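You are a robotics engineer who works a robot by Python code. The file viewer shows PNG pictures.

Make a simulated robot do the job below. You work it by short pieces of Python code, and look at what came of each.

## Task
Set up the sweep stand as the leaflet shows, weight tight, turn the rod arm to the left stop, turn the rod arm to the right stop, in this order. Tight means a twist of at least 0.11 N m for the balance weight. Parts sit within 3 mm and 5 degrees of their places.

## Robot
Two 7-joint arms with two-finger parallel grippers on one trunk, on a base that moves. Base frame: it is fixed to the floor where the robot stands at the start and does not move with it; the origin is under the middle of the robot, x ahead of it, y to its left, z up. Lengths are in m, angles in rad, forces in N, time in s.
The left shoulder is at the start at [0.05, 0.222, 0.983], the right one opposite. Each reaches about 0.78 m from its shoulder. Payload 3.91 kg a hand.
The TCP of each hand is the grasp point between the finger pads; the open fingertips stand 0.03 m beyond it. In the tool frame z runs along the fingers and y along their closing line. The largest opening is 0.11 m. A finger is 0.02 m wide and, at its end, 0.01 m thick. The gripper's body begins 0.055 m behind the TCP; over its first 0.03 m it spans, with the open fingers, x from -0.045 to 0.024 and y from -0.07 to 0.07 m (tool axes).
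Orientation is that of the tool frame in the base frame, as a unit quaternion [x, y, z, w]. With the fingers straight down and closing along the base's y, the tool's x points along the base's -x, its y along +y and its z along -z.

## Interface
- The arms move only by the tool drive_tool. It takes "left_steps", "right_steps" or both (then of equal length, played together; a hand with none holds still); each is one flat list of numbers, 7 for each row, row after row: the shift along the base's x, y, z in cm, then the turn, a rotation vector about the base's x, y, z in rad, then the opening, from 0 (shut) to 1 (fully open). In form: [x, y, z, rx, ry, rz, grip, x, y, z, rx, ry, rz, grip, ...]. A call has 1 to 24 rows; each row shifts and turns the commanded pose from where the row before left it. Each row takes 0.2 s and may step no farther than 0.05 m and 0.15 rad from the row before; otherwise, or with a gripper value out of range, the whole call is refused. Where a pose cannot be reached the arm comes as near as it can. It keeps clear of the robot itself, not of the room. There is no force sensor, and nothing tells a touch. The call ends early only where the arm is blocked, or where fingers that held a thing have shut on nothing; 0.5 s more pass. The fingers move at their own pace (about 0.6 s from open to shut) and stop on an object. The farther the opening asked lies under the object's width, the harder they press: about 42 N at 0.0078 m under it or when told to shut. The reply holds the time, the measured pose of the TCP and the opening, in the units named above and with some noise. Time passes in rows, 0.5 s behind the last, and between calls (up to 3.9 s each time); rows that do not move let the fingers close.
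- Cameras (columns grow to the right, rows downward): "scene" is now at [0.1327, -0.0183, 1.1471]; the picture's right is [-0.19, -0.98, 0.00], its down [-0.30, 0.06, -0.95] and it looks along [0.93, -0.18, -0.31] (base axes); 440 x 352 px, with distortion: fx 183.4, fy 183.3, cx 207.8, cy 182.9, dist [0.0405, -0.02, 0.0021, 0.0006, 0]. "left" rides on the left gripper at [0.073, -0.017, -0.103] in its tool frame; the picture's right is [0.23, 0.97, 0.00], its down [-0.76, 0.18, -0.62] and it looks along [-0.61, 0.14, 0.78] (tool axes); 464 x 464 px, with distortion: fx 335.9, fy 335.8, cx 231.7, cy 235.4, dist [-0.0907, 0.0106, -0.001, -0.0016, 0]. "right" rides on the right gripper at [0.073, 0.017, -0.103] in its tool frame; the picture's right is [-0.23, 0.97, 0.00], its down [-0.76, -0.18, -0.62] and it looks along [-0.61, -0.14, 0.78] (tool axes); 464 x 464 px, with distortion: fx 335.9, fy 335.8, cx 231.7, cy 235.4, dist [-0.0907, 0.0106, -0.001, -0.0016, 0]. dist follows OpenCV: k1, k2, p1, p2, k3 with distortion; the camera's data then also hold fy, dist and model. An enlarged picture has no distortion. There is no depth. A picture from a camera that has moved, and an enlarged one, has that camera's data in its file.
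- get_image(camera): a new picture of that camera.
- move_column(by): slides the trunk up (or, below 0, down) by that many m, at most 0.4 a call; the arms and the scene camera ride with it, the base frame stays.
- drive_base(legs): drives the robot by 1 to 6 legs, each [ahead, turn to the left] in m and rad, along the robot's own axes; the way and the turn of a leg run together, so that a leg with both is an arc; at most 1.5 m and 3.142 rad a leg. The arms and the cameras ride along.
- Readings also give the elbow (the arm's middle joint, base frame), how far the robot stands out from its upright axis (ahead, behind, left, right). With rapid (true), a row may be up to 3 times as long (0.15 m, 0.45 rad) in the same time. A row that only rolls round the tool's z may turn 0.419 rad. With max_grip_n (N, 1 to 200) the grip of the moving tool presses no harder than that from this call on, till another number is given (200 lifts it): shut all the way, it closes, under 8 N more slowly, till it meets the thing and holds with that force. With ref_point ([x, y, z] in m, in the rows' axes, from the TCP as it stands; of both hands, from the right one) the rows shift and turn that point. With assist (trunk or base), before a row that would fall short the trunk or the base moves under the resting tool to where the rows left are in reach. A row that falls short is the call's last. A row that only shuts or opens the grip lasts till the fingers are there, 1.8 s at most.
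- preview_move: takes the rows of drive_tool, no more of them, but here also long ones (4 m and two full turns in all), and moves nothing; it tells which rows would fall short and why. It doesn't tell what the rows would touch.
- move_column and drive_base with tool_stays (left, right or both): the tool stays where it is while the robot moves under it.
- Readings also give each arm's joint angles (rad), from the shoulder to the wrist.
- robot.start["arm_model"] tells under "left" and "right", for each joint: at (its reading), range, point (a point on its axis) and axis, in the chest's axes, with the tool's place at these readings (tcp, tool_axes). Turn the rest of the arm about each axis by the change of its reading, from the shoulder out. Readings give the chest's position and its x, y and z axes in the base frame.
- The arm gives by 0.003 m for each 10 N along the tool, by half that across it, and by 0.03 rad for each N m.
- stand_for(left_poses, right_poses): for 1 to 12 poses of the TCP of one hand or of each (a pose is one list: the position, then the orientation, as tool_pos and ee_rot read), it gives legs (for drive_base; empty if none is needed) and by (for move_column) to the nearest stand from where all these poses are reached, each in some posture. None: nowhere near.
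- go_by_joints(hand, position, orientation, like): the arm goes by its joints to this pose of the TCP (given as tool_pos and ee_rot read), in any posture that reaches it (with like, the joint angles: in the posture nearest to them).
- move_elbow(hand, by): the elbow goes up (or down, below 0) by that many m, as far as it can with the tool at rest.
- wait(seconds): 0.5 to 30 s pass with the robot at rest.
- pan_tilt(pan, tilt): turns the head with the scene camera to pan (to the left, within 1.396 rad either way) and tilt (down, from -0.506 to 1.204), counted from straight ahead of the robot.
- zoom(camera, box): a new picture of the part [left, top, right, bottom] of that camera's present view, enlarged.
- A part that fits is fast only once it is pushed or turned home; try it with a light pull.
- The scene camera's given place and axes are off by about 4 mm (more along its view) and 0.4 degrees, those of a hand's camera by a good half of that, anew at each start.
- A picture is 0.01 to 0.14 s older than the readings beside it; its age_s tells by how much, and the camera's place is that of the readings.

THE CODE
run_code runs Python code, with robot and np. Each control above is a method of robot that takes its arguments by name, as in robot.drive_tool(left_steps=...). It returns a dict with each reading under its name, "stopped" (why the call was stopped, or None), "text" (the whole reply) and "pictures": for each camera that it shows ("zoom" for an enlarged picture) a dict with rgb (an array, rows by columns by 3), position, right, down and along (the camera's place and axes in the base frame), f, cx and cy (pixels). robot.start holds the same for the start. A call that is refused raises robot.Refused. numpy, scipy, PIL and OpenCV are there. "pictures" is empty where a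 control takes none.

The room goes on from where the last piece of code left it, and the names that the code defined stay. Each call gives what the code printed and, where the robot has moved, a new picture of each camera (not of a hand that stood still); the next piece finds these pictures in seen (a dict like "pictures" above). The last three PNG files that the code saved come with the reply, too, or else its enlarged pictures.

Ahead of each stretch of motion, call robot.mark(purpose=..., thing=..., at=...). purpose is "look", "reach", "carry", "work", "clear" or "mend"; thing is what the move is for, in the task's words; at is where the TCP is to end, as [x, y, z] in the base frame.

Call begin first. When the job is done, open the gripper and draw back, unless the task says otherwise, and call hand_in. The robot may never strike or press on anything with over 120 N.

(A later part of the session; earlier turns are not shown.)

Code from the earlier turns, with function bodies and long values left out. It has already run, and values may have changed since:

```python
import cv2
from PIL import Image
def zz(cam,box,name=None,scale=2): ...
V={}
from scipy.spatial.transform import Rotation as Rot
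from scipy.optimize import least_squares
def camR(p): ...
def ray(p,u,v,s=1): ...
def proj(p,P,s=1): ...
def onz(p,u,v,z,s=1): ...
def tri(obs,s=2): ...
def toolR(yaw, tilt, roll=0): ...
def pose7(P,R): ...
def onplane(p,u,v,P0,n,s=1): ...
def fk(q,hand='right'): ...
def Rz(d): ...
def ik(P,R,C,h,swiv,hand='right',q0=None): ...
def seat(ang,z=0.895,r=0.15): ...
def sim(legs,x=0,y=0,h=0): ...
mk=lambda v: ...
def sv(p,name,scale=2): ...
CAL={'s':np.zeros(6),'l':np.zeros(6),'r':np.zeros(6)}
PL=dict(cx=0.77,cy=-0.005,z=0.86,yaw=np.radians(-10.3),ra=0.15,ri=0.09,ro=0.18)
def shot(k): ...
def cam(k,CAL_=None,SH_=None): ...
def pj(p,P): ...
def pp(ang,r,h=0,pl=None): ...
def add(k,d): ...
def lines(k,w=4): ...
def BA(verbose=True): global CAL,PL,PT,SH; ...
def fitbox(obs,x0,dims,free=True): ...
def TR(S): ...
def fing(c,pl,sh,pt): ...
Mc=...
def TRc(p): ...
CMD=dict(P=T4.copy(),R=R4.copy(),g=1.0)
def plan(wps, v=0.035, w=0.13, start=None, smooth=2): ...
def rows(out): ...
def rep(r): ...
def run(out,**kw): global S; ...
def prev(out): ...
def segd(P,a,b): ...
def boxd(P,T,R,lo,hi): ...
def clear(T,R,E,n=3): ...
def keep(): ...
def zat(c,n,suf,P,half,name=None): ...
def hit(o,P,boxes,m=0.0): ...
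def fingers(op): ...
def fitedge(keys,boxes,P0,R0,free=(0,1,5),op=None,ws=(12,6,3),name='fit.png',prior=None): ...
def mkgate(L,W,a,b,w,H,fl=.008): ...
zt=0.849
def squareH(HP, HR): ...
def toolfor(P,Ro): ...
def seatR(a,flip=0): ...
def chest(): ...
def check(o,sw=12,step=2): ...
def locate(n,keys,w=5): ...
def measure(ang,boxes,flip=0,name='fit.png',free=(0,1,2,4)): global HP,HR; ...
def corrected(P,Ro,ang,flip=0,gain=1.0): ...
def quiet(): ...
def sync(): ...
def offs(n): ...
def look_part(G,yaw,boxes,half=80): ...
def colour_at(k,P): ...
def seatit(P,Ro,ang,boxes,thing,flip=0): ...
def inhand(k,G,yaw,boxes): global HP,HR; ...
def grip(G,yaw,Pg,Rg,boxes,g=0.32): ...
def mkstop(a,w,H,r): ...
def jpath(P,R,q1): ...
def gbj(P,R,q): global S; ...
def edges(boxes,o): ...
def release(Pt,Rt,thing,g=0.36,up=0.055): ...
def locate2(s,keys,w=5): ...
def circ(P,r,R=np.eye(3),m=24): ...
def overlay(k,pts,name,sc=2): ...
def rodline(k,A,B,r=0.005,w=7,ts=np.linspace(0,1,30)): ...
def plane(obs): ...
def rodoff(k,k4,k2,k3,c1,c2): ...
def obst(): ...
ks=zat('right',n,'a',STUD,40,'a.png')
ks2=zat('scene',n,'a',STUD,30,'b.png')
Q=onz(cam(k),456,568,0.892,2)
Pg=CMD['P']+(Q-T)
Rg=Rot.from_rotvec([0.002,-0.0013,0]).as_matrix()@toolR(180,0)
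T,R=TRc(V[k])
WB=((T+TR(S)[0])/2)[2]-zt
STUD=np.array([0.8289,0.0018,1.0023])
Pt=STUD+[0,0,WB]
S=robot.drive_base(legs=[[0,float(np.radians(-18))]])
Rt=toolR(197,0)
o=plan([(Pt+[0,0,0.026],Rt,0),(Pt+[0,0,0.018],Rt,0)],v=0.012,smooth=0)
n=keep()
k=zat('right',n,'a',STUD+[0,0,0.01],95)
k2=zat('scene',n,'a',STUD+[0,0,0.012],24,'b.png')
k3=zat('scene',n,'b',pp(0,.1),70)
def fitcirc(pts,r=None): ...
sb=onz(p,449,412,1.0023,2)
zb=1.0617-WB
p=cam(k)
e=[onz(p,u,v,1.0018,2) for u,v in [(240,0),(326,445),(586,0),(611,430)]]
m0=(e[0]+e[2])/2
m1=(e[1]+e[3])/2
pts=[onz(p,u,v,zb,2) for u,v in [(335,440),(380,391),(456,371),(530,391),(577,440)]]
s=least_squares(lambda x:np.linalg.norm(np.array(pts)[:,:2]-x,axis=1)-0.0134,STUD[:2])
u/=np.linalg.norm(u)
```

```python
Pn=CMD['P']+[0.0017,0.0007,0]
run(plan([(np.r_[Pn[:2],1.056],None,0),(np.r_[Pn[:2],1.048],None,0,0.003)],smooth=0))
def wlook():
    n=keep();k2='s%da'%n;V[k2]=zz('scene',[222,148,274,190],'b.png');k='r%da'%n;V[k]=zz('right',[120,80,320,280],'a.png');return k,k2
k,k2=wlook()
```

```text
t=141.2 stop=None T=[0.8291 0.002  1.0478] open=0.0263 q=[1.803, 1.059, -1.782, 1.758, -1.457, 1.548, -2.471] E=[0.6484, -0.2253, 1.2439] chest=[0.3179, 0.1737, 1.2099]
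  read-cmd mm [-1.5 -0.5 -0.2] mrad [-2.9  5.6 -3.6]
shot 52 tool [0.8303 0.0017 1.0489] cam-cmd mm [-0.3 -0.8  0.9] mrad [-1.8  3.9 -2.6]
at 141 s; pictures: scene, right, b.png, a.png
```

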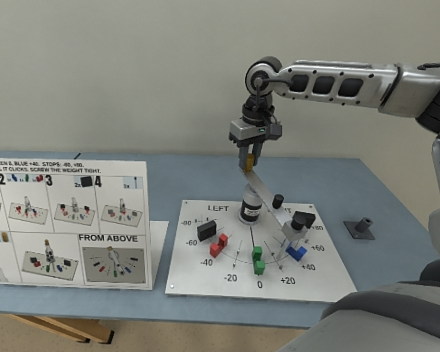

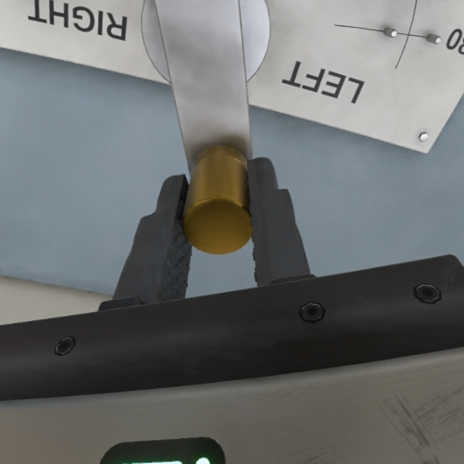

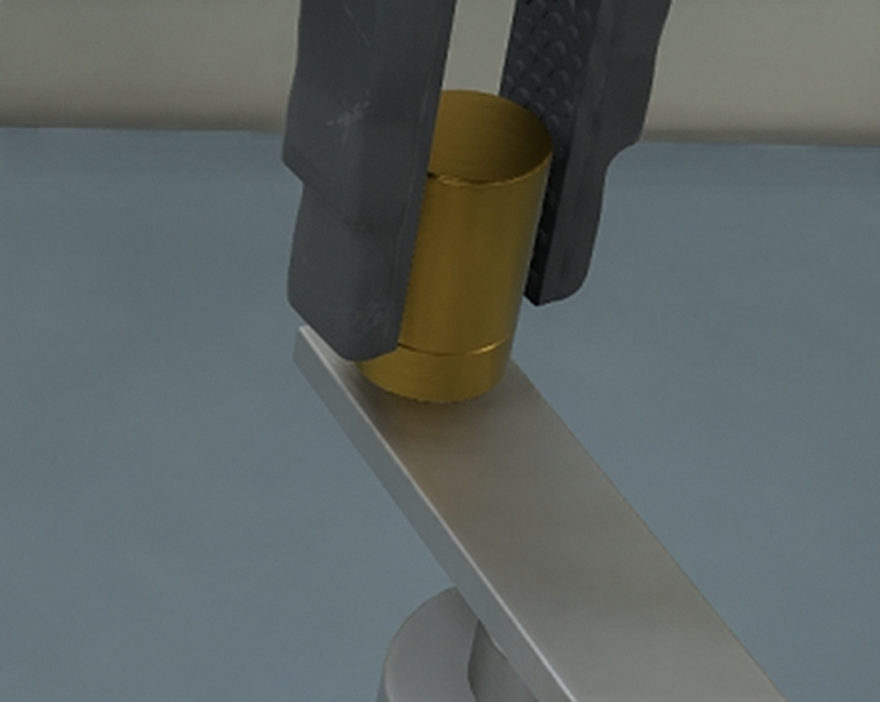

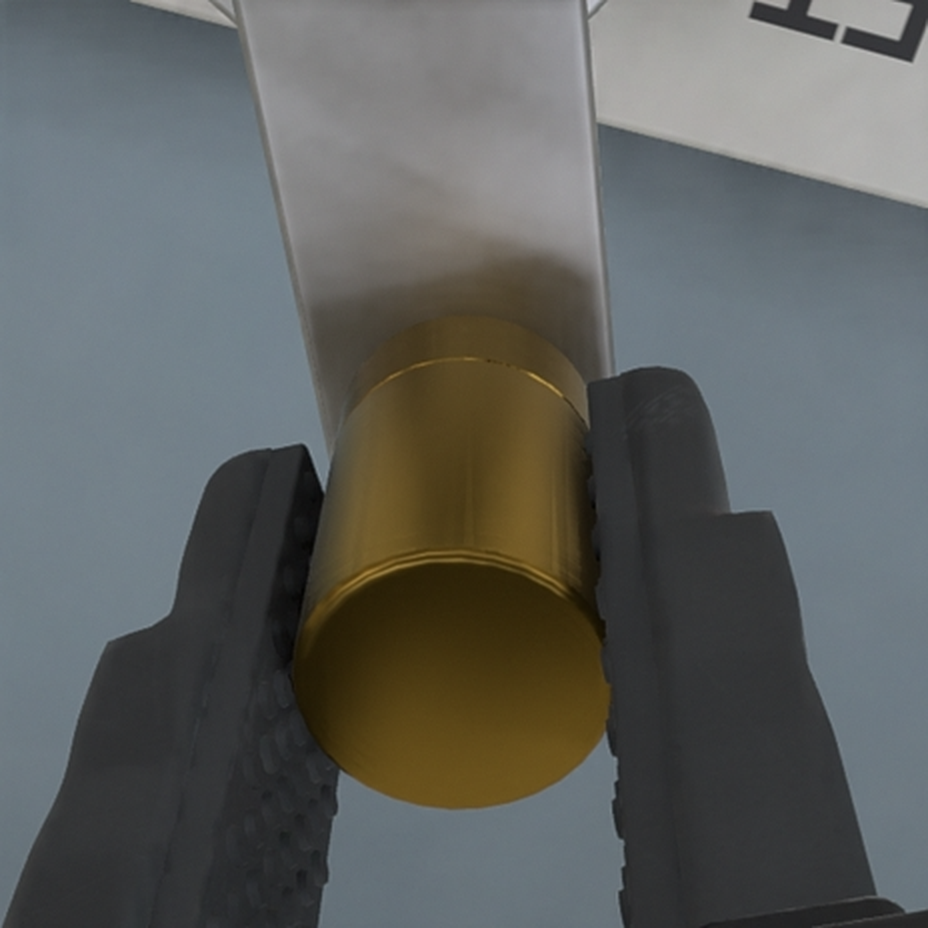

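```python
robot.mark(purpose='work',thing='balance weight',at=[float(x) for x in Pt])
YAW=197.0;Pn=CMD['P']+[-0.0006,-0.0003,0]
def screw(dy,z,g=0,**kw):
    global YAW
    m=int(np.ceil(abs(dy)/20));P0=CMD['P'].copy();P1=np.r_[Pn[:2],z]
    o=[(P0,CMD['R'],g)]+[(P0+(P1-P0)*i/m,toolR(YAW+dy*i/m,0),g) for i in range(1,m+1)]
    YAW+=dy;return run(o,**kw)
run(plan([(np.r_[Pn[:2],1.0452],None,0)],v=0.0015,smooth=0),max_grip_n=18)
k,k2=wlook();sv(k2,'c.png')
screw(-180,1.0438)
k,k2=wlook()
```

```text
t=141.7 stop=None T=[0.8291 0.002  1.0478] open=0.0263 q=[1.803, 1.061, -1.782, 1.759, -1.461, 1.545, -2.471] E=[0.6484, -0.2253, 1.2439] chest=[0.3177, 0.1739, 1.21]
  read-cmd mm [-0.9 -0.2  2.6] mrad [-0.3  2.  -1.6]
shot 53 tool [0.8294 0.0029 1.0468] cam-cmd mm [-0.6  0.7  1.6] mrad [ 0.   1.6 -2.4]
t=144.0 stop=None T=[0.8274 0.0031 1.0489] open=0.0263 q=[1.874, 1.058, -1.874, 1.77, -1.433, 1.504, 0.663] E=[0.6494, -0.2219, 1.2555] chest=[0.3164, 0.1722, 1.2096]
  read-cmd mm [-2.6  0.9  5.1] mrad [0.  0.  6.3]
shot 54 tool [0.8258 0.0026 1.0489] cam-cmd mm [-4.2  0.4  5.1] mrad [0.9 0.1 6.6]
at 144 s; pictures: scene, right, c.png, b.png, a.png
```

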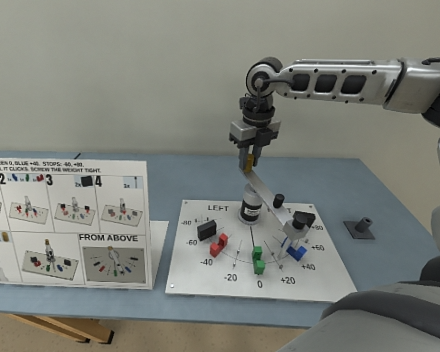

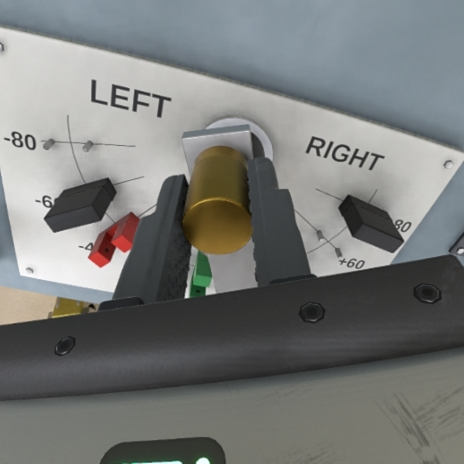

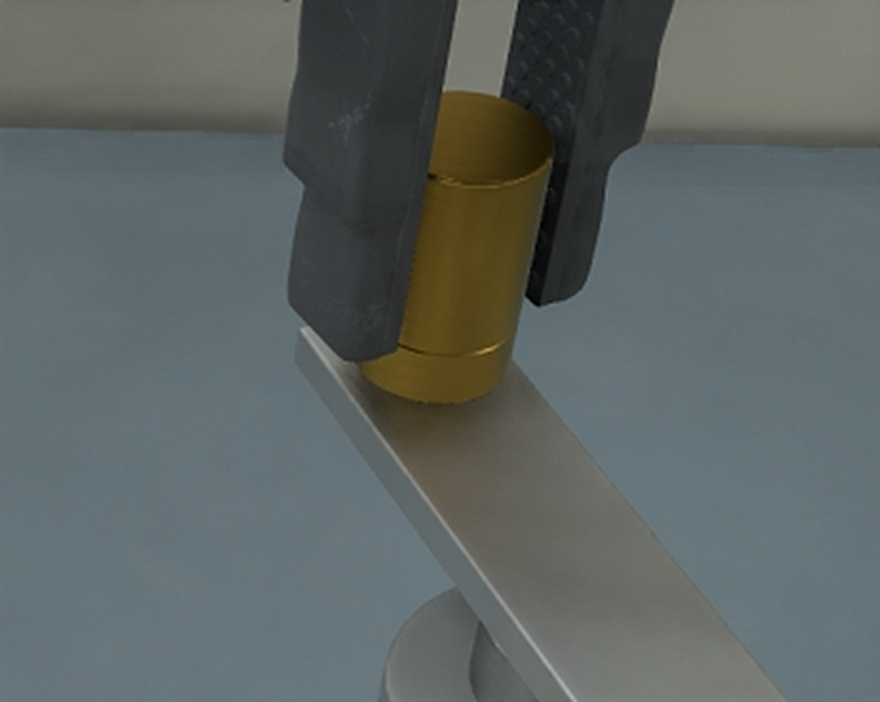

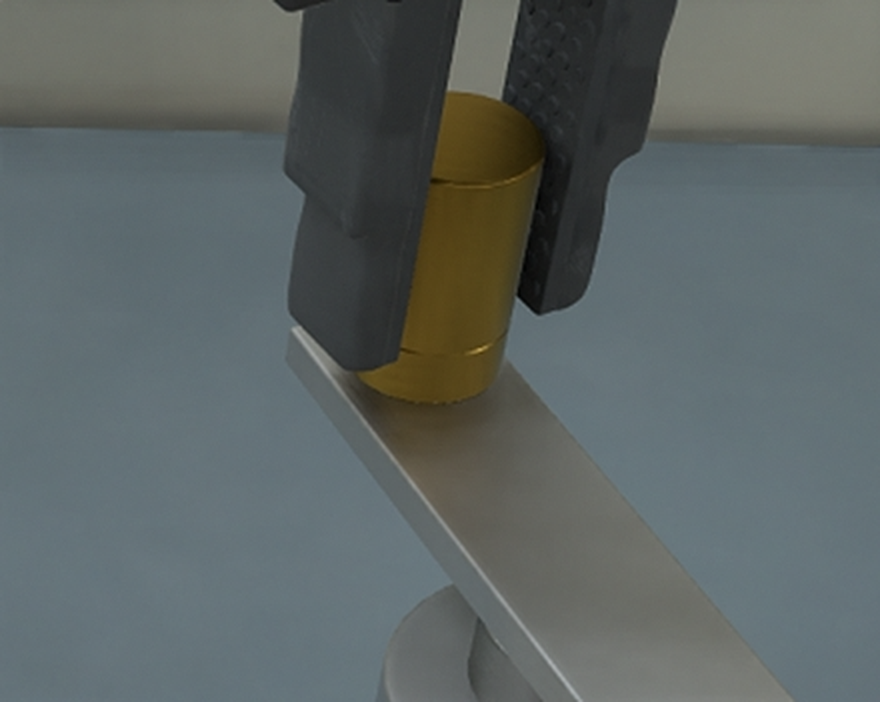

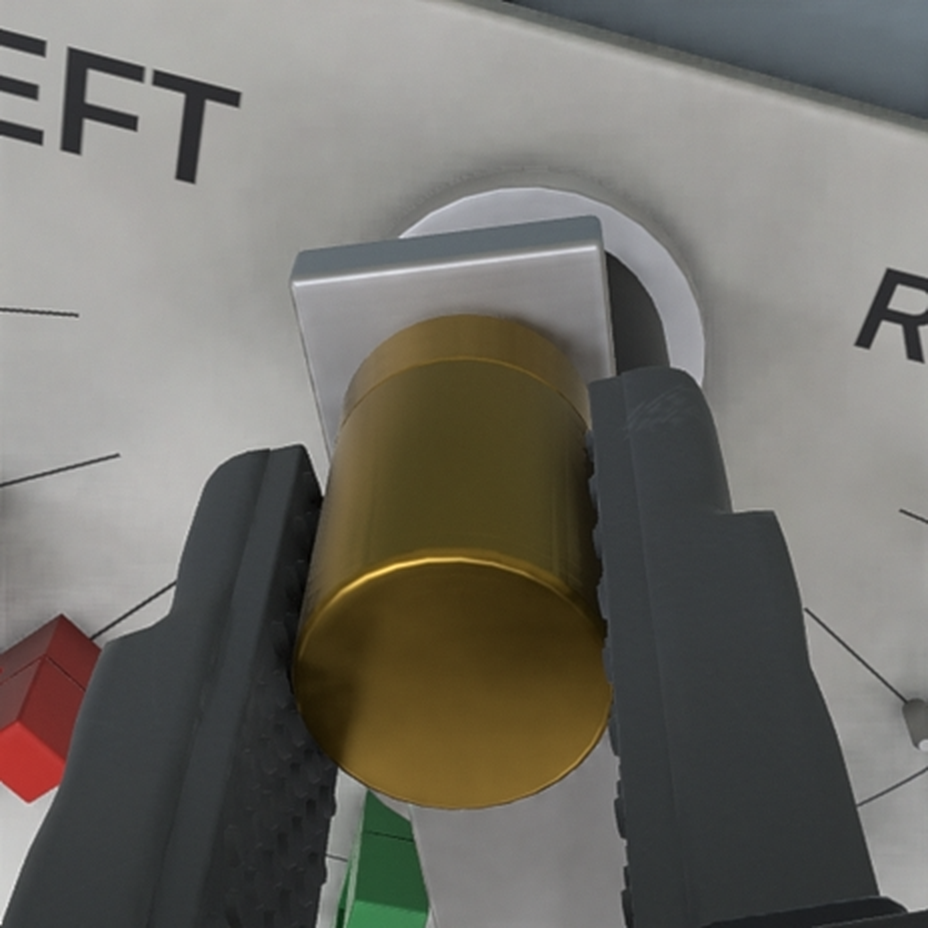

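```python
def gap(k2,corner,pts):
    p=cam(k2);c=onz(p,*corner,1.0023,2);st=c+DST
    s=least_squares(lambda z:[np.linalg.norm(onz(p,u,v,z[0],2)[:2]-st[:2])-0.0134 for u,v in pts],[1.005]);return np.round((s.x-1.0023)*1000,2),np.round(s.fun*1000,2)
DST=sb-onz(cam('s51a'),314,370,1.0023,2);print(DST)
print(gap('s52a',(301,327),[(360,365),(390,392),(440,403),(485,395),(507,377)]))
print(gap('s54a',(293,328),[(360,374),(385,394),(435,403),(478,395),(500,377)]))
p=cam('r54a');T,R=TRc(V['r54a'])
for dz in (0.040,0.042,0.044,0.046,0.048):
    e=[R.T@(onplane(p,u,v,T+dz*R[:,2],R[:,2],2)-T) for u,v in [(291,287),(605,251),(325,450),(615,372)]];print(dz,np.linalg.norm(e[0]-e[1]),(e[0]+e[1])/2)
p=cam('r52a');T,R=TRc(V['r52a'])
for dz in (0.042,0.046,0.048):
    e=[R.T@(onplane(p,u,v,T+dz*R[:,2],R[:,2],2)-T) for u,v in [(231,0),(327,448),(586,0),(615,372)]];u=(e[1]-e[0]);u/=np.linalg.norm(u);print(dz,np.cross(u,e[2]-e[0])[2],np.cross(u,e[3]-e[0])[2])
for dz in (0.040,0.042,0.044):
    pts=np.array([R.T@(onplane(p,u,v,T+dz*R[:,2],R[:,2],2)-T) for u,v in [(352,380),(395,335),(467,315),(540,336),(584,380)]]);print(dz,fitcirc(pts))
```

```text
[-0.0133 -0.0184  0.    ]
(array([2.87]), array([-0.8 , -0.06,  0.1 ,  0.39,  0.58]))
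(array([3.05]), array([-0.88,  0.09,  0.08,  0.47,  0.71]))
0.04 0.030607158378054236 [0.0194 0.0026 0.04  ]
0.042 0.0310388500736102 [0.0186 0.0023 0.042 ]
0.044 0.03147054176916614 [0.0179 0.0021 0.044 ]
0.046 0.03190223346472209 [0.0171 0.0018 0.046 ]
0.048 0.03233392516027805 [0.0163 0.0015 0.048 ]
0.042 -0.03097574031783249 -0.030930091687502874
0.046 -0.031837368234278726 -0.03179044983173912
0.048 -0.03226818219250185 -0.03222062890385725
0.04 (array([0.0013, 0.0003, 0.0134]), array([-0.  , -0.01,  0.03, -0.03,  0.02]))
0.042 (array([ 0.0003, -0.    ,  0.0136]), array([-0.  , -0.01,  0.03, -0.04,  0.02]))
0.044 (array([-0.0007, -0.0003,  0.0138]), array([-0.  , -0.01,  0.03, -0.04,  0.02]))
at 144 s; pictures: none, as the robot has not moved
```

```python
Pn=Pn+[-0.001,0,0]
screw(-120,1.0448)
k,k2=wlook()
```

```text
t=145.6 stop=None T=[0.8287 0.0031 1.0465] open=0.0263 q=[1.915, 1.047, -1.929, 1.765, -1.415, 1.484, 2.756] E=[0.6491, -0.2214, 1.2599] chest=[0.3171, 0.1737, 1.2111]
  read-cmd mm [-0.3  0.9  1.7] mrad [-2.8  0.3  3.1]
shot 55 tool [0.829  0.0042 1.0477] cam-cmd mm [-0.   2.   2.9] mrad [-0.4 -0.8  1.8]
at 146 s; pictures: scene, right, b.png, a.png
```

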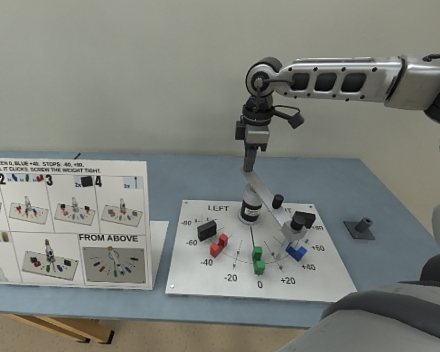

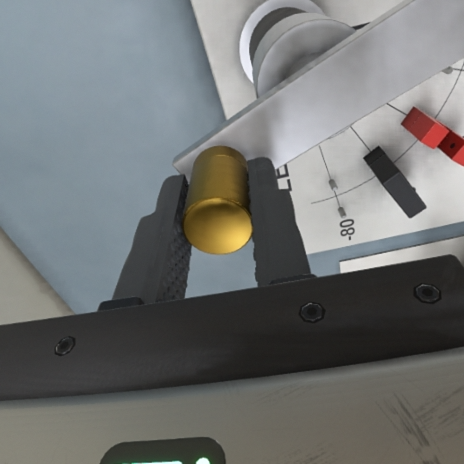

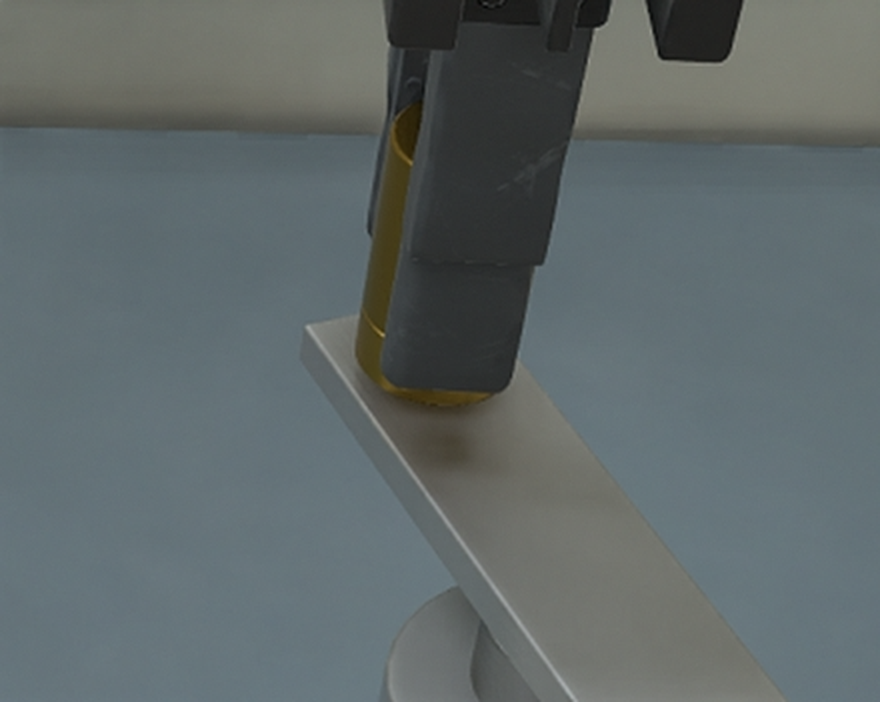

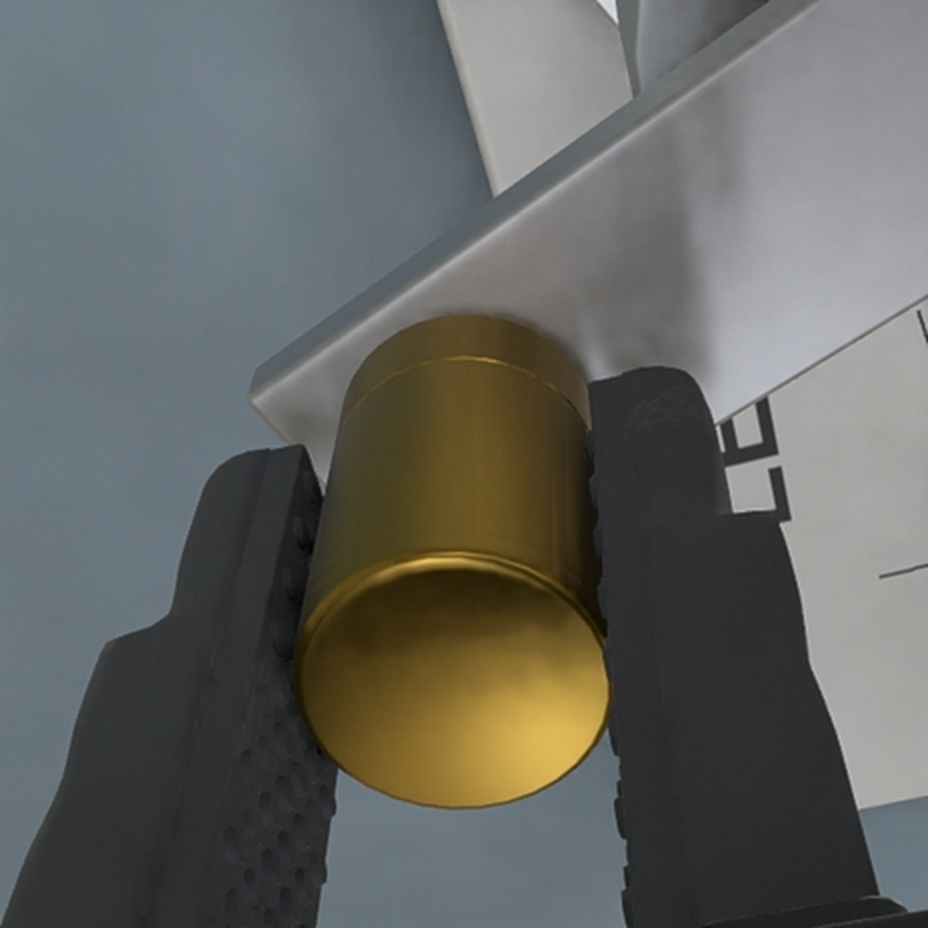

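```python
def regrip(zfree,zgrip,back=320):
    global YAW
    P0=CMD['P'].copy();R0=CMD['R'];P1=np.r_[Pn[:2],zfree];P2=np.r_[Pn[:2],zgrip]
    o=[(P0,R0,0),(P1,R0,0),(P1,R0,0.37)];m=int(np.ceil(back/23.5))
    o+=[(P1,toolR(YAW+back*i/m,0),0.37) for i in range(1,m+1)];YAW+=back
    o+=[(P1,o[-1][1],0.37),(P1,o[-1][1],0.0)]
    run(o)
regrip(1.047,1.047)
k,k2=wlook();sv(k2,'c.png')
screw(-320,1.0448)
k,k2=wlook()
```

```text
t=150.5 stop=None T=[0.8287 0.0015 1.047 ] open=0.0263 q=[1.785, 1.068, -1.765, 1.768, -1.471, 1.546, -2.82] E=[0.6499, -0.222, 1.2422] chest=[0.3185, 0.1729, 1.2118]
  read-cmd mm [-0.3 -0.7  0. ] mrad [ 0.6 -1.9  1.5]
shot 56 tool [0.8289 0.0026 1.0456] cam-cmd mm [-0.1  0.4 -1.4] mrad [-1.3 -1.5  2.7]
t=154.2 stop=None T=[0.8288 0.0018 1.0444] open=0.0263 q=[1.901, 1.054, -1.916, 1.77, -1.424, 1.484, 2.763] E=[0.6478, -0.2239, 1.2576] chest=[0.3184, 0.173, 1.2115]
  read-cmd mm [-0.2 -0.4 -0.4] mrad [-1.6 -1.2 -4.1]
shot 57 tool [0.8281 0.002  1.0444] cam-cmd mm [-0.9 -0.2 -0.4] mrad [ 1.4 -0.4 -3.7]
at 154 s; pictures: scene, c.png, b.png, a.png
```

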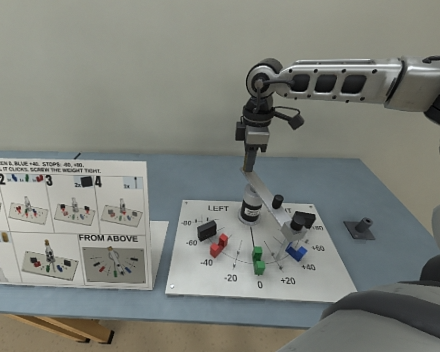

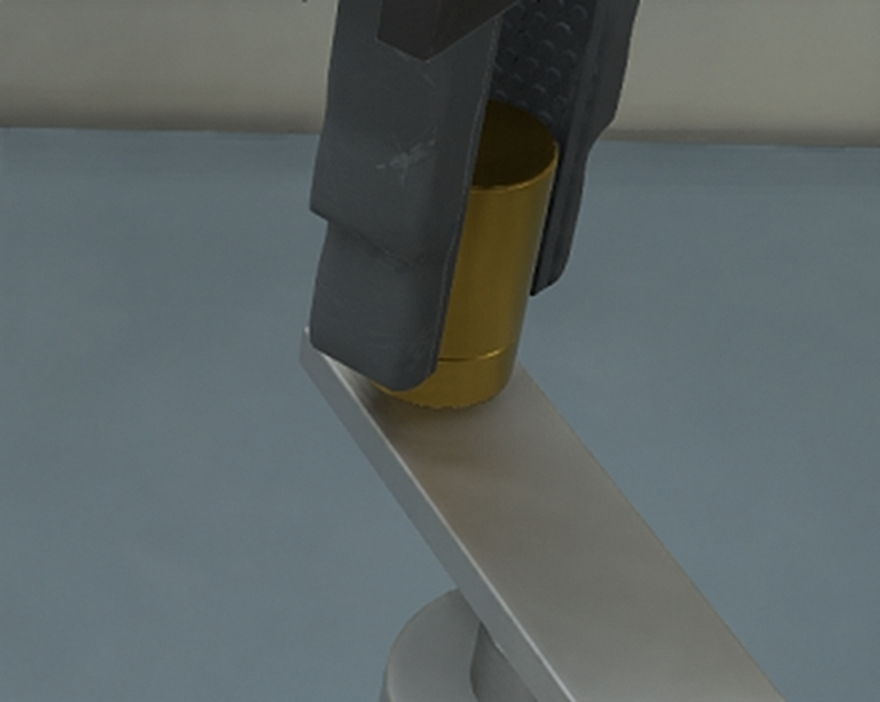

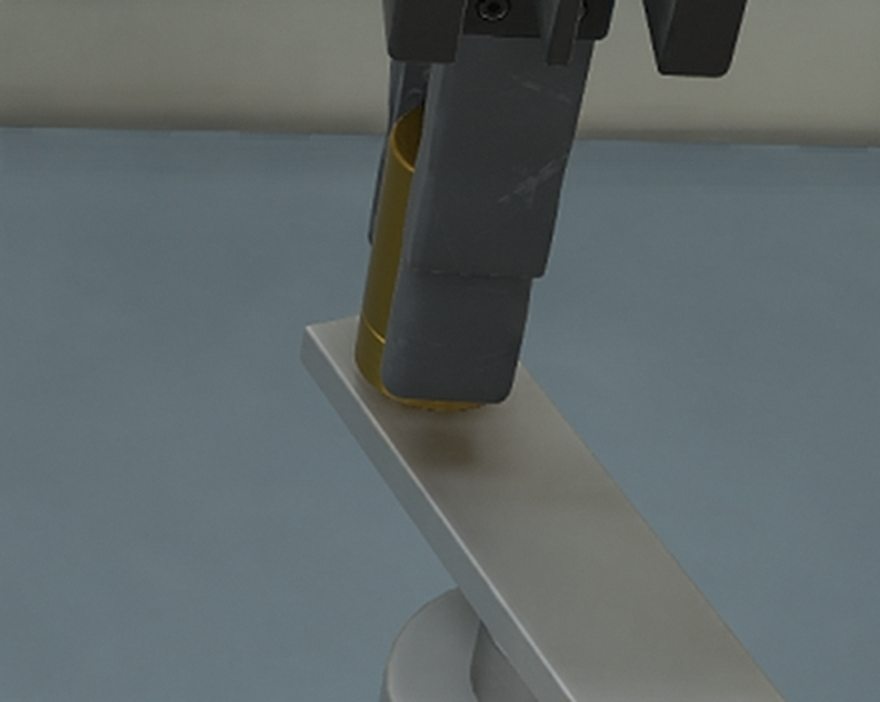

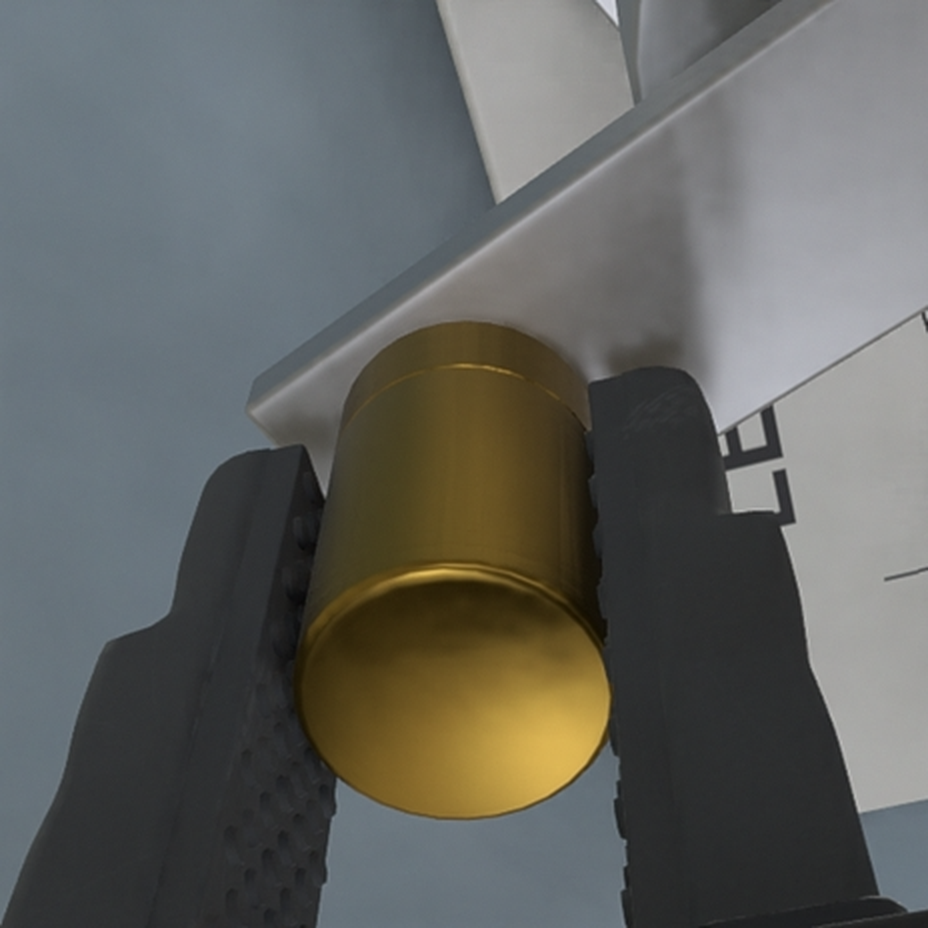

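```python
def seam(k2):
    im=V[k2]['rgb'].astype(float);y=im[...,0]-im[...,2]
    top=[np.clip(y[48:66,u]/np.median(y[64:68,u]),0,1).sum() for u in range(203,207)]
    sm=[]
    for u in range(184,190):
        pr=im[158:178,u,:2].sum(1);pr=np.abs(pr-np.median(pr));w=np.clip(pr-0.4*pr.max(),0,None);sm.append(158+(w*np.arange(20)).sum()/w.sum())
    return round(66-np.mean(top),2),round(np.mean(sm),2)
regrip(1.0448,1.0448)
screw(-320,1.0435)
k,k2=wlook()
print([seam(x) for x in('s55a','s57a',k2)])
```

```text
t=159.1 stop=None T=[0.8295 0.002  1.0443] open=0.0263 q=[1.777, 1.073, -1.754, 1.773, -1.478, 1.545, -2.82] E=[0.6499, -0.2225, 1.2375] chest=[0.3182, 0.173, 1.2102]
  read-cmd mm [ 0.5 -0.2 -0.5] mrad [ 1.9 -5.7  3.4]
t=162.8 stop=None T=[0.8288 0.0027 1.043 ] open=0.0263 q=[1.89, 1.058, -1.908, 1.773, -1.429, 1.482, 2.763] E=[0.6482, -0.2222, 1.256] chest=[0.3181, 0.173, 1.2105]
  read-cmd mm [-0.2  0.5 -0.5] mrad [ 2.5 -3.1 -1.3]
shot 58 tool [0.8295 0.0026 1.044 ] cam-cmd mm [0.5 0.4 0.5] mrad [ 4.3 -2.3 -1.7]
[(np.float64(53.53), np.float64(162.92)), (np.float64(56.3), np.float64(165.73)), (np.float64(57.52), np.float64(170.46))]
at 163 s; pictures: scene, b.png, a.png
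```

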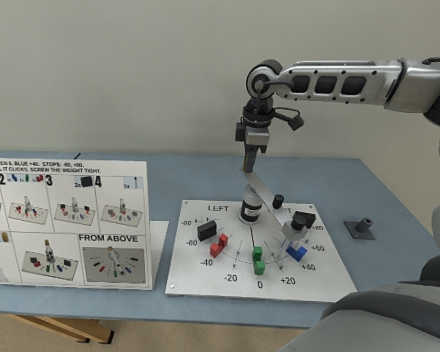

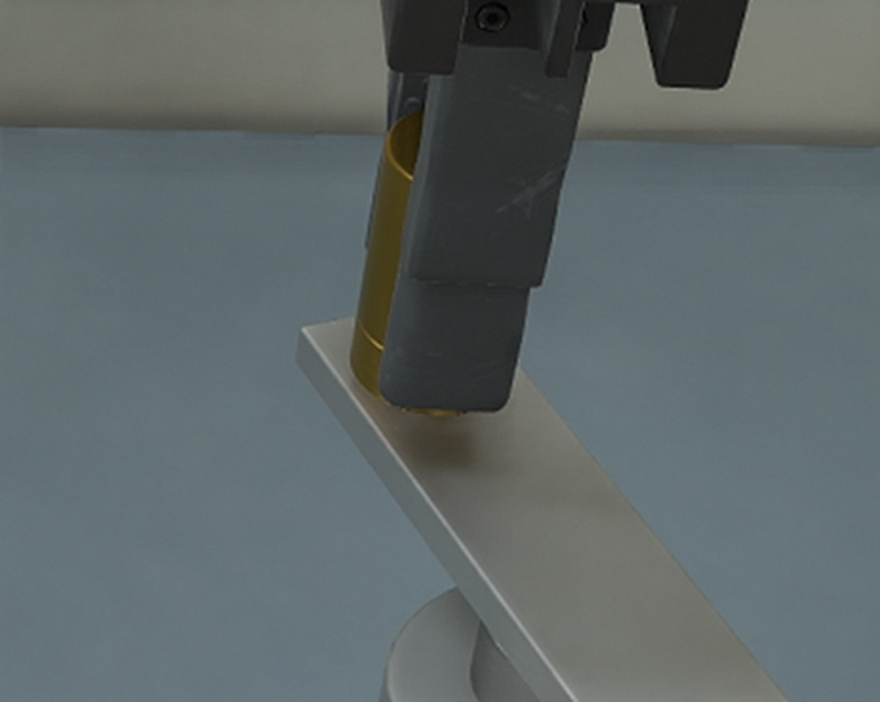

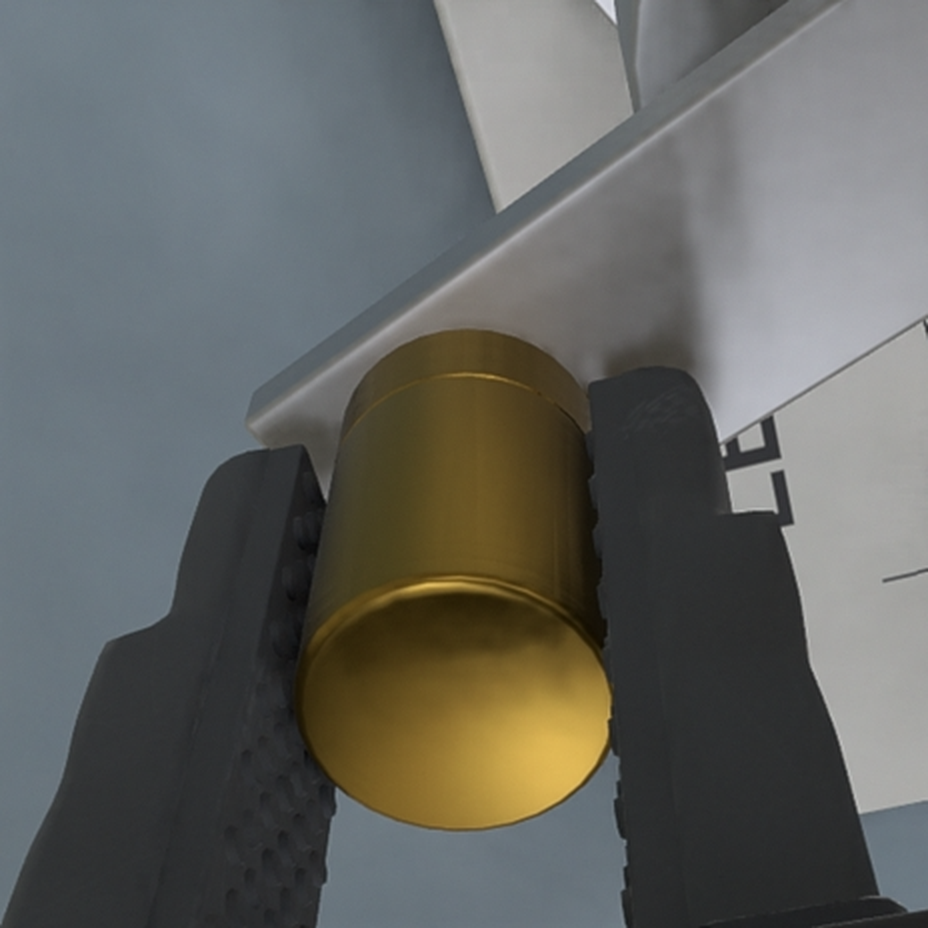

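```python
regrip(1.0435,1.0435)
screw(-320,1.0425)
k,k2=wlook()
print([seam(x) for x in('s55a','s57a','s58a',k2)])
```

```text
t=167.7 stop=None T=[0.8291 0.0027 1.0426] open=0.0264 q=[1.782, 1.07, -1.77, 1.773, -1.478, 1.536, -2.813] E=[0.6518, -0.2241, 1.2364] chest=[0.3186, 0.1731, 1.2112]
  read-cmd mm [ 0.1  0.5 -0.9] mrad [-1.3 -2.5 -0.4]
t=171.4 stop=None T=[0.8311 0.0017 1.0421] open=0.0271 q=[1.894, 1.052, -1.918, 1.766, -1.428, 1.478, 2.758] E=[0.6499, -0.2207, 1.2573] chest=[0.3188, 0.1725, 1.21]
  read-cmd mm [ 2.1 -0.5 -0.4] mrad [0.  0.  4.3]
shot 59 tool [0.8287 0.0017 1.0422] cam-cmd mm [-0.3 -0.5 -0.3] mrad [ 0.5  0.2 -0.4]
[(np.float64(53.53), np.float64(162.92)), (np.float64(56.3), np.float64(165.73)), (np.float64(57.52), np.float64(170.46)), (np.float64(53.1), np.float64(167.2))]
at 171 s; pictures: scene, b.png, a.png
```

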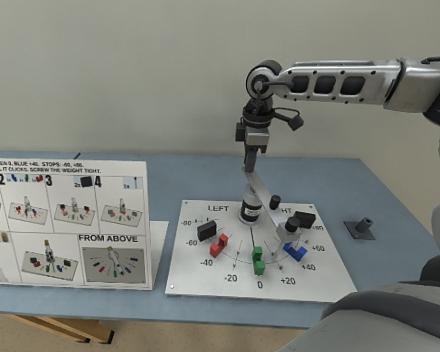

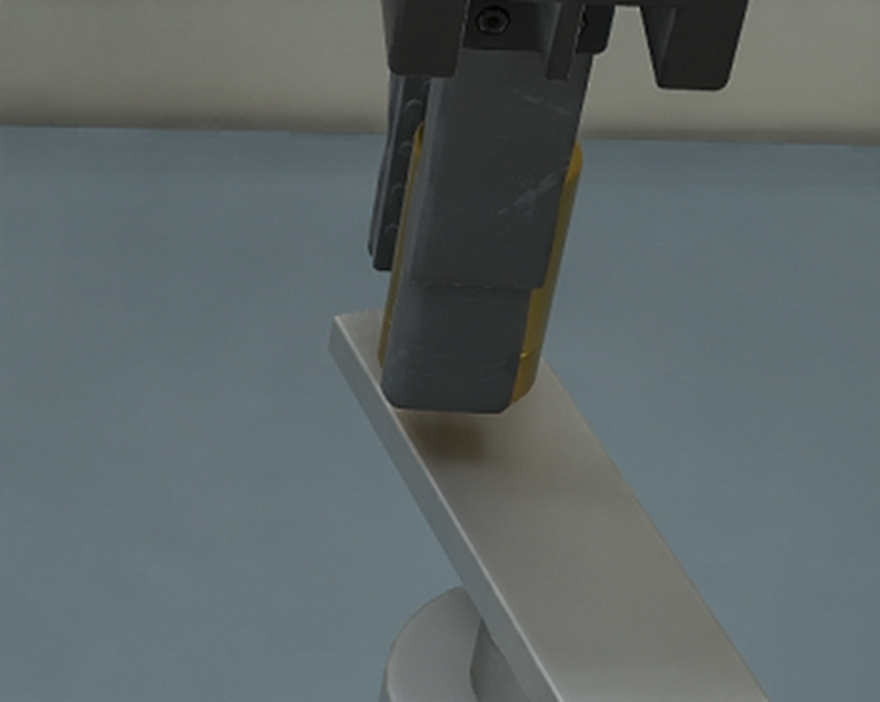

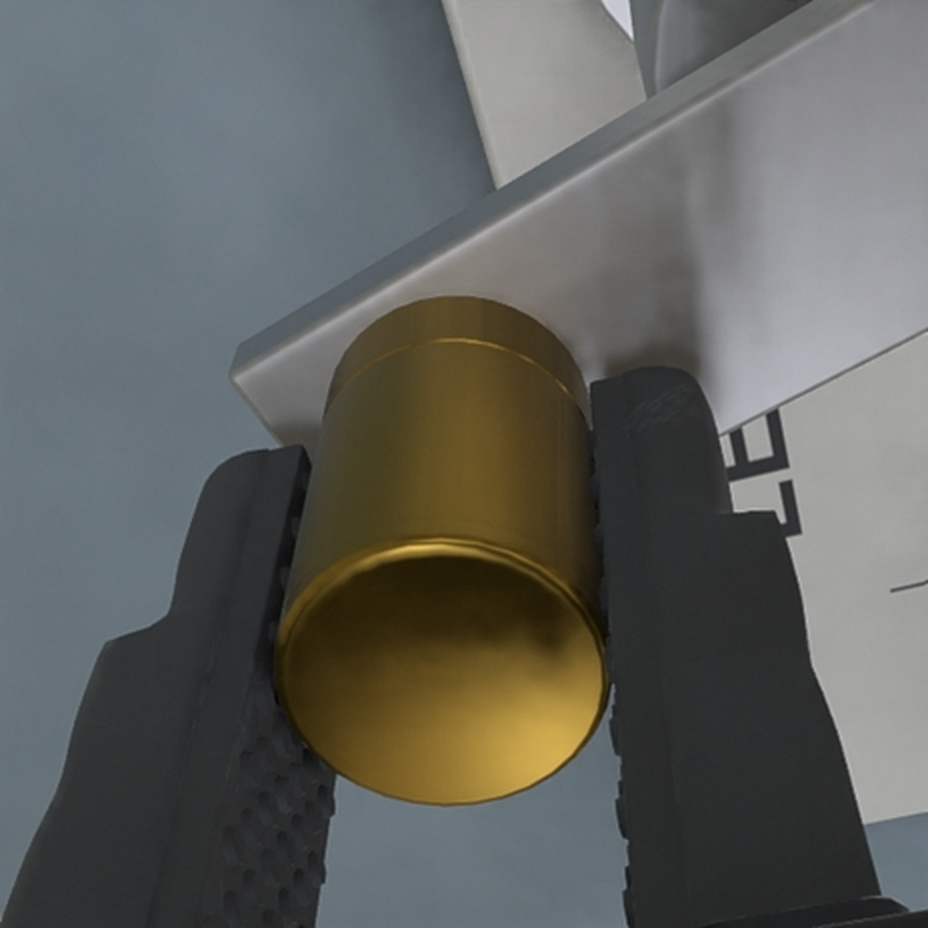

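```python
AX=np.array([PL['cx'],PL['cy'],0])
def ang_of(P): return (np.degrees(np.arctan2(P[1]-AX[1],P[0]-AX[0])-PL['yaw'])-180+180)%360-180
c0=onz(cam('s52a'),301,327,1.0023,2);c1=onz(cam(k2),336,317,1.0023,2)
da=np.degrees(np.arctan2(*(c1-AX)[1::-1])-np.arctan2(*(c0-AX)[1::-1]));print(da)
STUD2=AX+Rz(da)@(STUD-AX);print(STUD2)
T,R=TRc(V[k]);Q=onz(cam(k),441,674,1.0452,2);print(Q,Q-T,CMD['P']+Q-T)
p=cam(k);e=[onz(p,u,v,1.0018,2) for u,v in [(234,375),(880,0)]];print(np.degrees(np.arctan2(*(e[0]-e[1])[1::-1]))-np.degrees(PL['yaw']))
```

```text
-5.116028993554915
[ 0.8296 -0.0032  1.0023]
[ 0.8286 -0.0013  1.0452] [-0.0001 -0.0031  0.003 ] [ 0.8289 -0.0009  1.0455]
14.45285848564561
at 171 s; pictures: none, as the robot has not moved
```

```python
def yawvis():
    n=keep();V['r%db'%n]=zz('right',[0,60,232,292]);V['r%dc'%n]=zz('right',[232,60,464,292]);locate2('r%d'%n,['r%d'%n,'r%db'%n,'r%dc'%n])
    R=camR(cam('r%d'%n))@Rot.from_rotvec(-CAL['r'][3:]).as_matrix()@Mc.T
    print('   visual lag mrad',np.round(Rot.from_matrix(R@CMD['R'].T).as_rotvec()*1000,1))
Pn=np.array([0.8293,-0.0028,0])
P0=CMD['P'].copy();R0=CMD['R'];P1=np.r_[Pn[:2],1.0428]
o=[(P0,R0,0),(P0,R0,0.39)]+[(P0+(P1-P0)*min(1,i/3),toolR(YAW+128*i/6,0),0.39) for i in range(1,7)];YAW+=128
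o+=[(P1,o[-1][1],0.39),(P1,o[-1][1],0.0)]
run(o,max_grip_n=30);yawvis()
screw(-8,1.0428);yawvis()
screw(-22,1.0428);yawvis()
k,k2=wlook()
```

```text
t=174.9 stop=None T=[ 0.8286 -0.0034  1.0418] open=0.0265 q=[1.833, 1.079, -1.84, 1.773, -1.459, 1.513, 0.517] E=[0.6461, -0.229, 1.2443] chest=[0.3187, 0.1733, 1.2122]
  read-cmd mm [-0.7 -0.6 -1. ] mrad [-2.4  1.5  7.1]
shot 60 tool [ 0.8279 -0.0038  1.0409] cam-cmd mm [-1.4 -1.  -1.9] mrad [-4.9  0.3  3.3]
locate r60 [69, 58, 19] [-0.6 -0.  -1.5  1.3  0.7 -2. ]
   visual lag mrad [-3.9 -0.9  5.4]
t=175.5 stop=None T=[ 0.8298 -0.0051  1.041 ] open=0.0267 q=[1.829, 1.079, -1.836, 1.768, -1.459, 1.515, 0.644] E=[0.6461, -0.229, 1.2443] chest=[0.3194, 0.1717, 1.2106]
  read-cmd mm [ 0.5 -2.3 -1.8] mrad [0.  0.  8.6]
shot 61 tool [ 0.8282 -0.0042  1.0424] cam-cmd mm [-1.1 -1.4 -0.4] mrad [-3.   2.7 10.7]
locate r61 [68, 51, 33] [ 0.2 -1.5 -0.9  2.5  1.2 -0.7]
   visual lag mrad [-3.4  0.1 12. ]
t=176.3 stop=None T=[ 0.8304 -0.007   1.0409] open=0.0265 q=[1.857, 1.077, -1.871, 1.766, -1.45, 1.501, 1.021] E=[0.6458, -0.2269, 1.2474] chest=[0.3197, 0.1715, 1.2103]
  read-cmd mm [ 1.1 -4.2 -1.9] mrad [-2.1 -1.9 13.2]
shot 62 tool [ 0.8298 -0.0061  1.0423] cam-cmd mm [ 0.5 -3.3 -0.5] mrad [-1.9 -0.7 13.3]
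locate r62 [97, 41, 57] [-0.9 -1.2 -0.7  2.5  1.5 -1.4]
   visual lag mrad [-3.  -3.  15.3]
shot 63 tool [ 0.8298 -0.0061  1.0423] cam-cmd mm [ 0.5 -3.3 -0.5] mrad [-1.9 -0.7 13.3]
at 176 s; pictures: scene, right, b.png, a.png
```

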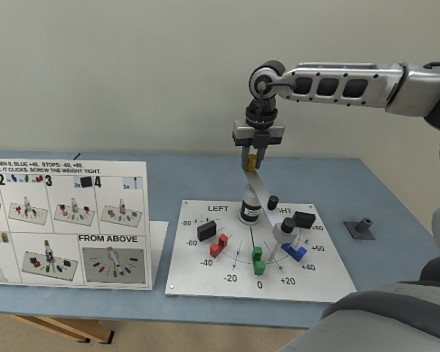

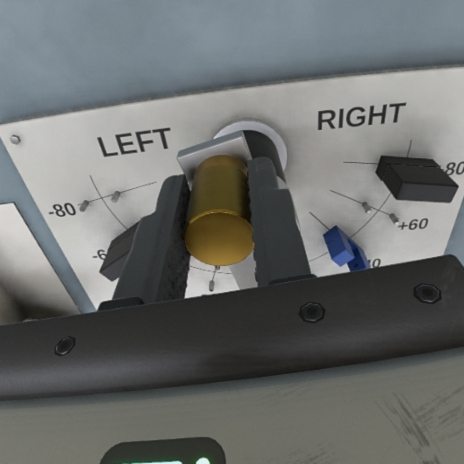

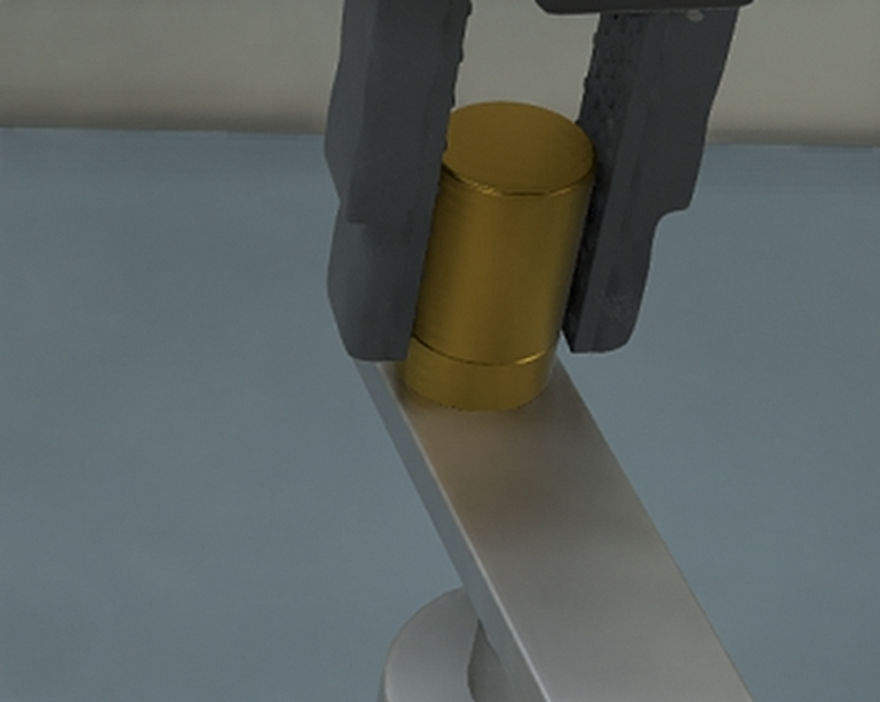

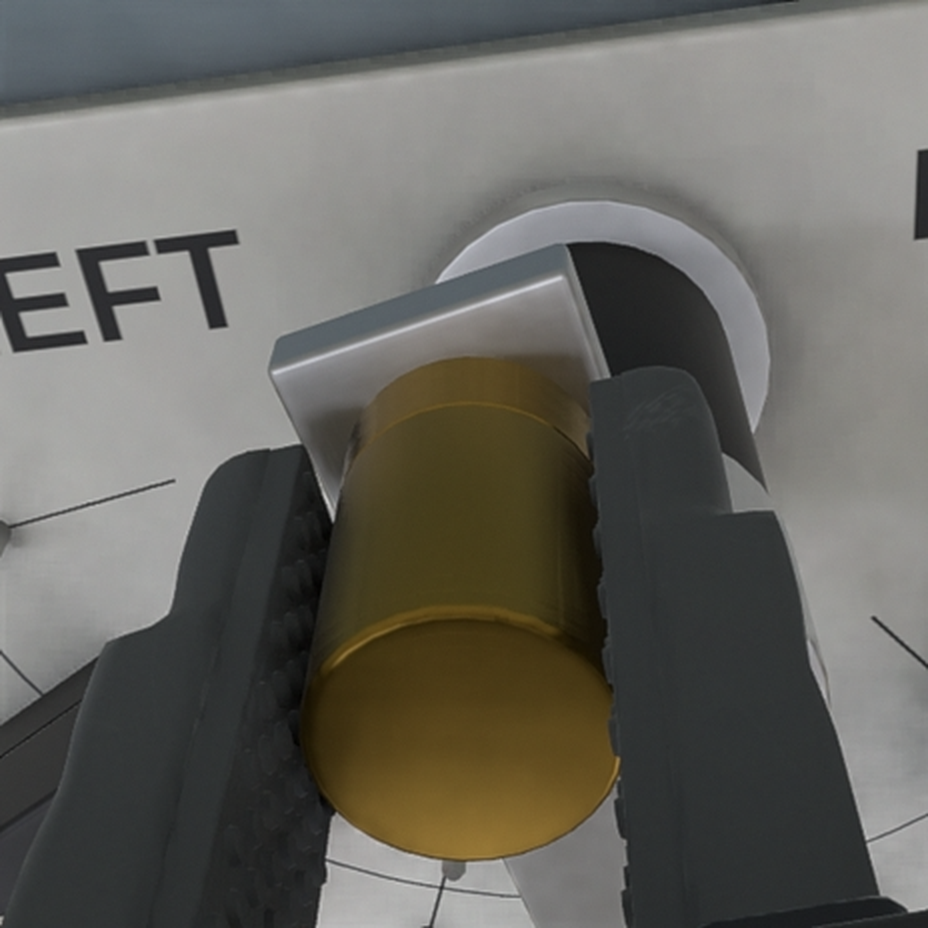

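```python
def gap2(k,corners,pts):
    p=cam(k);T,R=TRc(V[k]);f=lambda u,v,dz:R.T@(onplane(p,u,v,T+dz*R[:,2],R[:,2],2)-T)
    dz=least_squares(lambda z:[np.linalg.norm(f(*corners[0],z[0])-f(*corners[1],z[0]))-0.0319],[0.044]).x[0]
    dz2=T[2]-1.0018
    out=[]
    for d_ in (dz,dz2):
        a,b=f(*corners[0],d_),f(*corners[1],d_);u=(b-a)/np.linalg.norm(b-a);nn=np.array([-u[1],u[0],0]);st=(a+b)/2+nn*0.0165
        s=least_squares(lambda z:[np.linalg.norm(f(u_,v_,z[0])[:2]-st[:2])-0.0135 for u_,v_ in pts],[0.04]);out.append((round(d_,4),round((d_-0.0005-s.x[0])*1000,2)))
    return out
print('first half turn',gap2('r54a',[(291,287),(605,251)],[(352,380),(395,335),(467,314),(540,336),(584,380)]))
print('now',gap2(k,[(269,374),(569,273)],[(362,413),(402,375),(470,357),(540,376),(582,414)]))
```

```text
first half turn [(np.float64(0.046), np.float64(3.96)), (np.float64(0.0471), np.float64(3.98))]
now [(np.float64(0.0402), np.float64(2.68)), (np.float64(0.0405), np.float64(2.69))]
at 176 s; pictures: none, as the robot has not moved
```

```python
def cfit(p,pts,z,r=0.0135):
    P=np.array([onz(p,u,v,z,2) for u,v in pts]);s=least_squares(lambda x:np.linalg.norm(P[:,:2]-x,axis=1)-r,STUD[:2]);return s.x
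print('stud radius',np.linalg.norm((sb-AX)[:2]))
for kk,pts in [('s52a',[(360,365),(390,392),(440,403),(485,395),(507,377)]),(k2,[(407,380),(440,403),(485,410),(530,400),(551,380)])]:
    for g in (0,1,2,3,4,5):
        c=cfit(cam('s51a')|{a:V[kk][a] for a in('f','cx','cy')},pts,1.0023+g/1000);print(kk,g,c,round(np.linalg.norm(c-AX[:2]),4))
for kk in ('s51a','s52a','s58a',k2): print(V[kk]['position'],V[kk]['along'])
ims=[]
for kk in ('s52a','s56a','s58a',k2):
    ims.append(cv2.resize(V[kk]['rgb'][30:351,130:330],None,fx=2,fy=2,interpolation=cv2.INTER_CUBIC))
Image.fromarray(np.hstack(ims)).save('a.png')
```

```text
stud radius 0.05770714333866236
s52a 0 [0.833  0.0002] 0.0608
s52a 1 [0.8319 0.0007] 0.0598
s52a 2 [0.8308 0.0012] 0.0587
s52a 3 [0.8296 0.0017] 0.0577
s52a 4 [0.8285 0.0022] 0.0567
s52a 5 [0.8274 0.0027] 0.0557
s63a 0 [ 0.8303 -0.0062] 0.0575
s63a 1 [ 0.8291 -0.0056] 0.0564
s63a 2 [ 0.828  -0.0051] 0.0553
s63a 3 [ 0.8269 -0.0046] 0.0543
s63a 4 [ 0.8258 -0.0041] 0.0532
s63a 5 [ 0.8247 -0.0035] 0.0521
[0.4402 0.1723 1.3351] [ 0.725  -0.1022 -0.6811]
[0.4395 0.1721 1.3352] [ 0.7255 -0.1022 -0.6806]
[0.4399 0.1724 1.3352] [ 0.7253 -0.1022 -0.6808]
[0.4407 0.1714 1.3357] [ 0.7247 -0.1017 -0.6815]
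at 176 s; pictures: a.png
```

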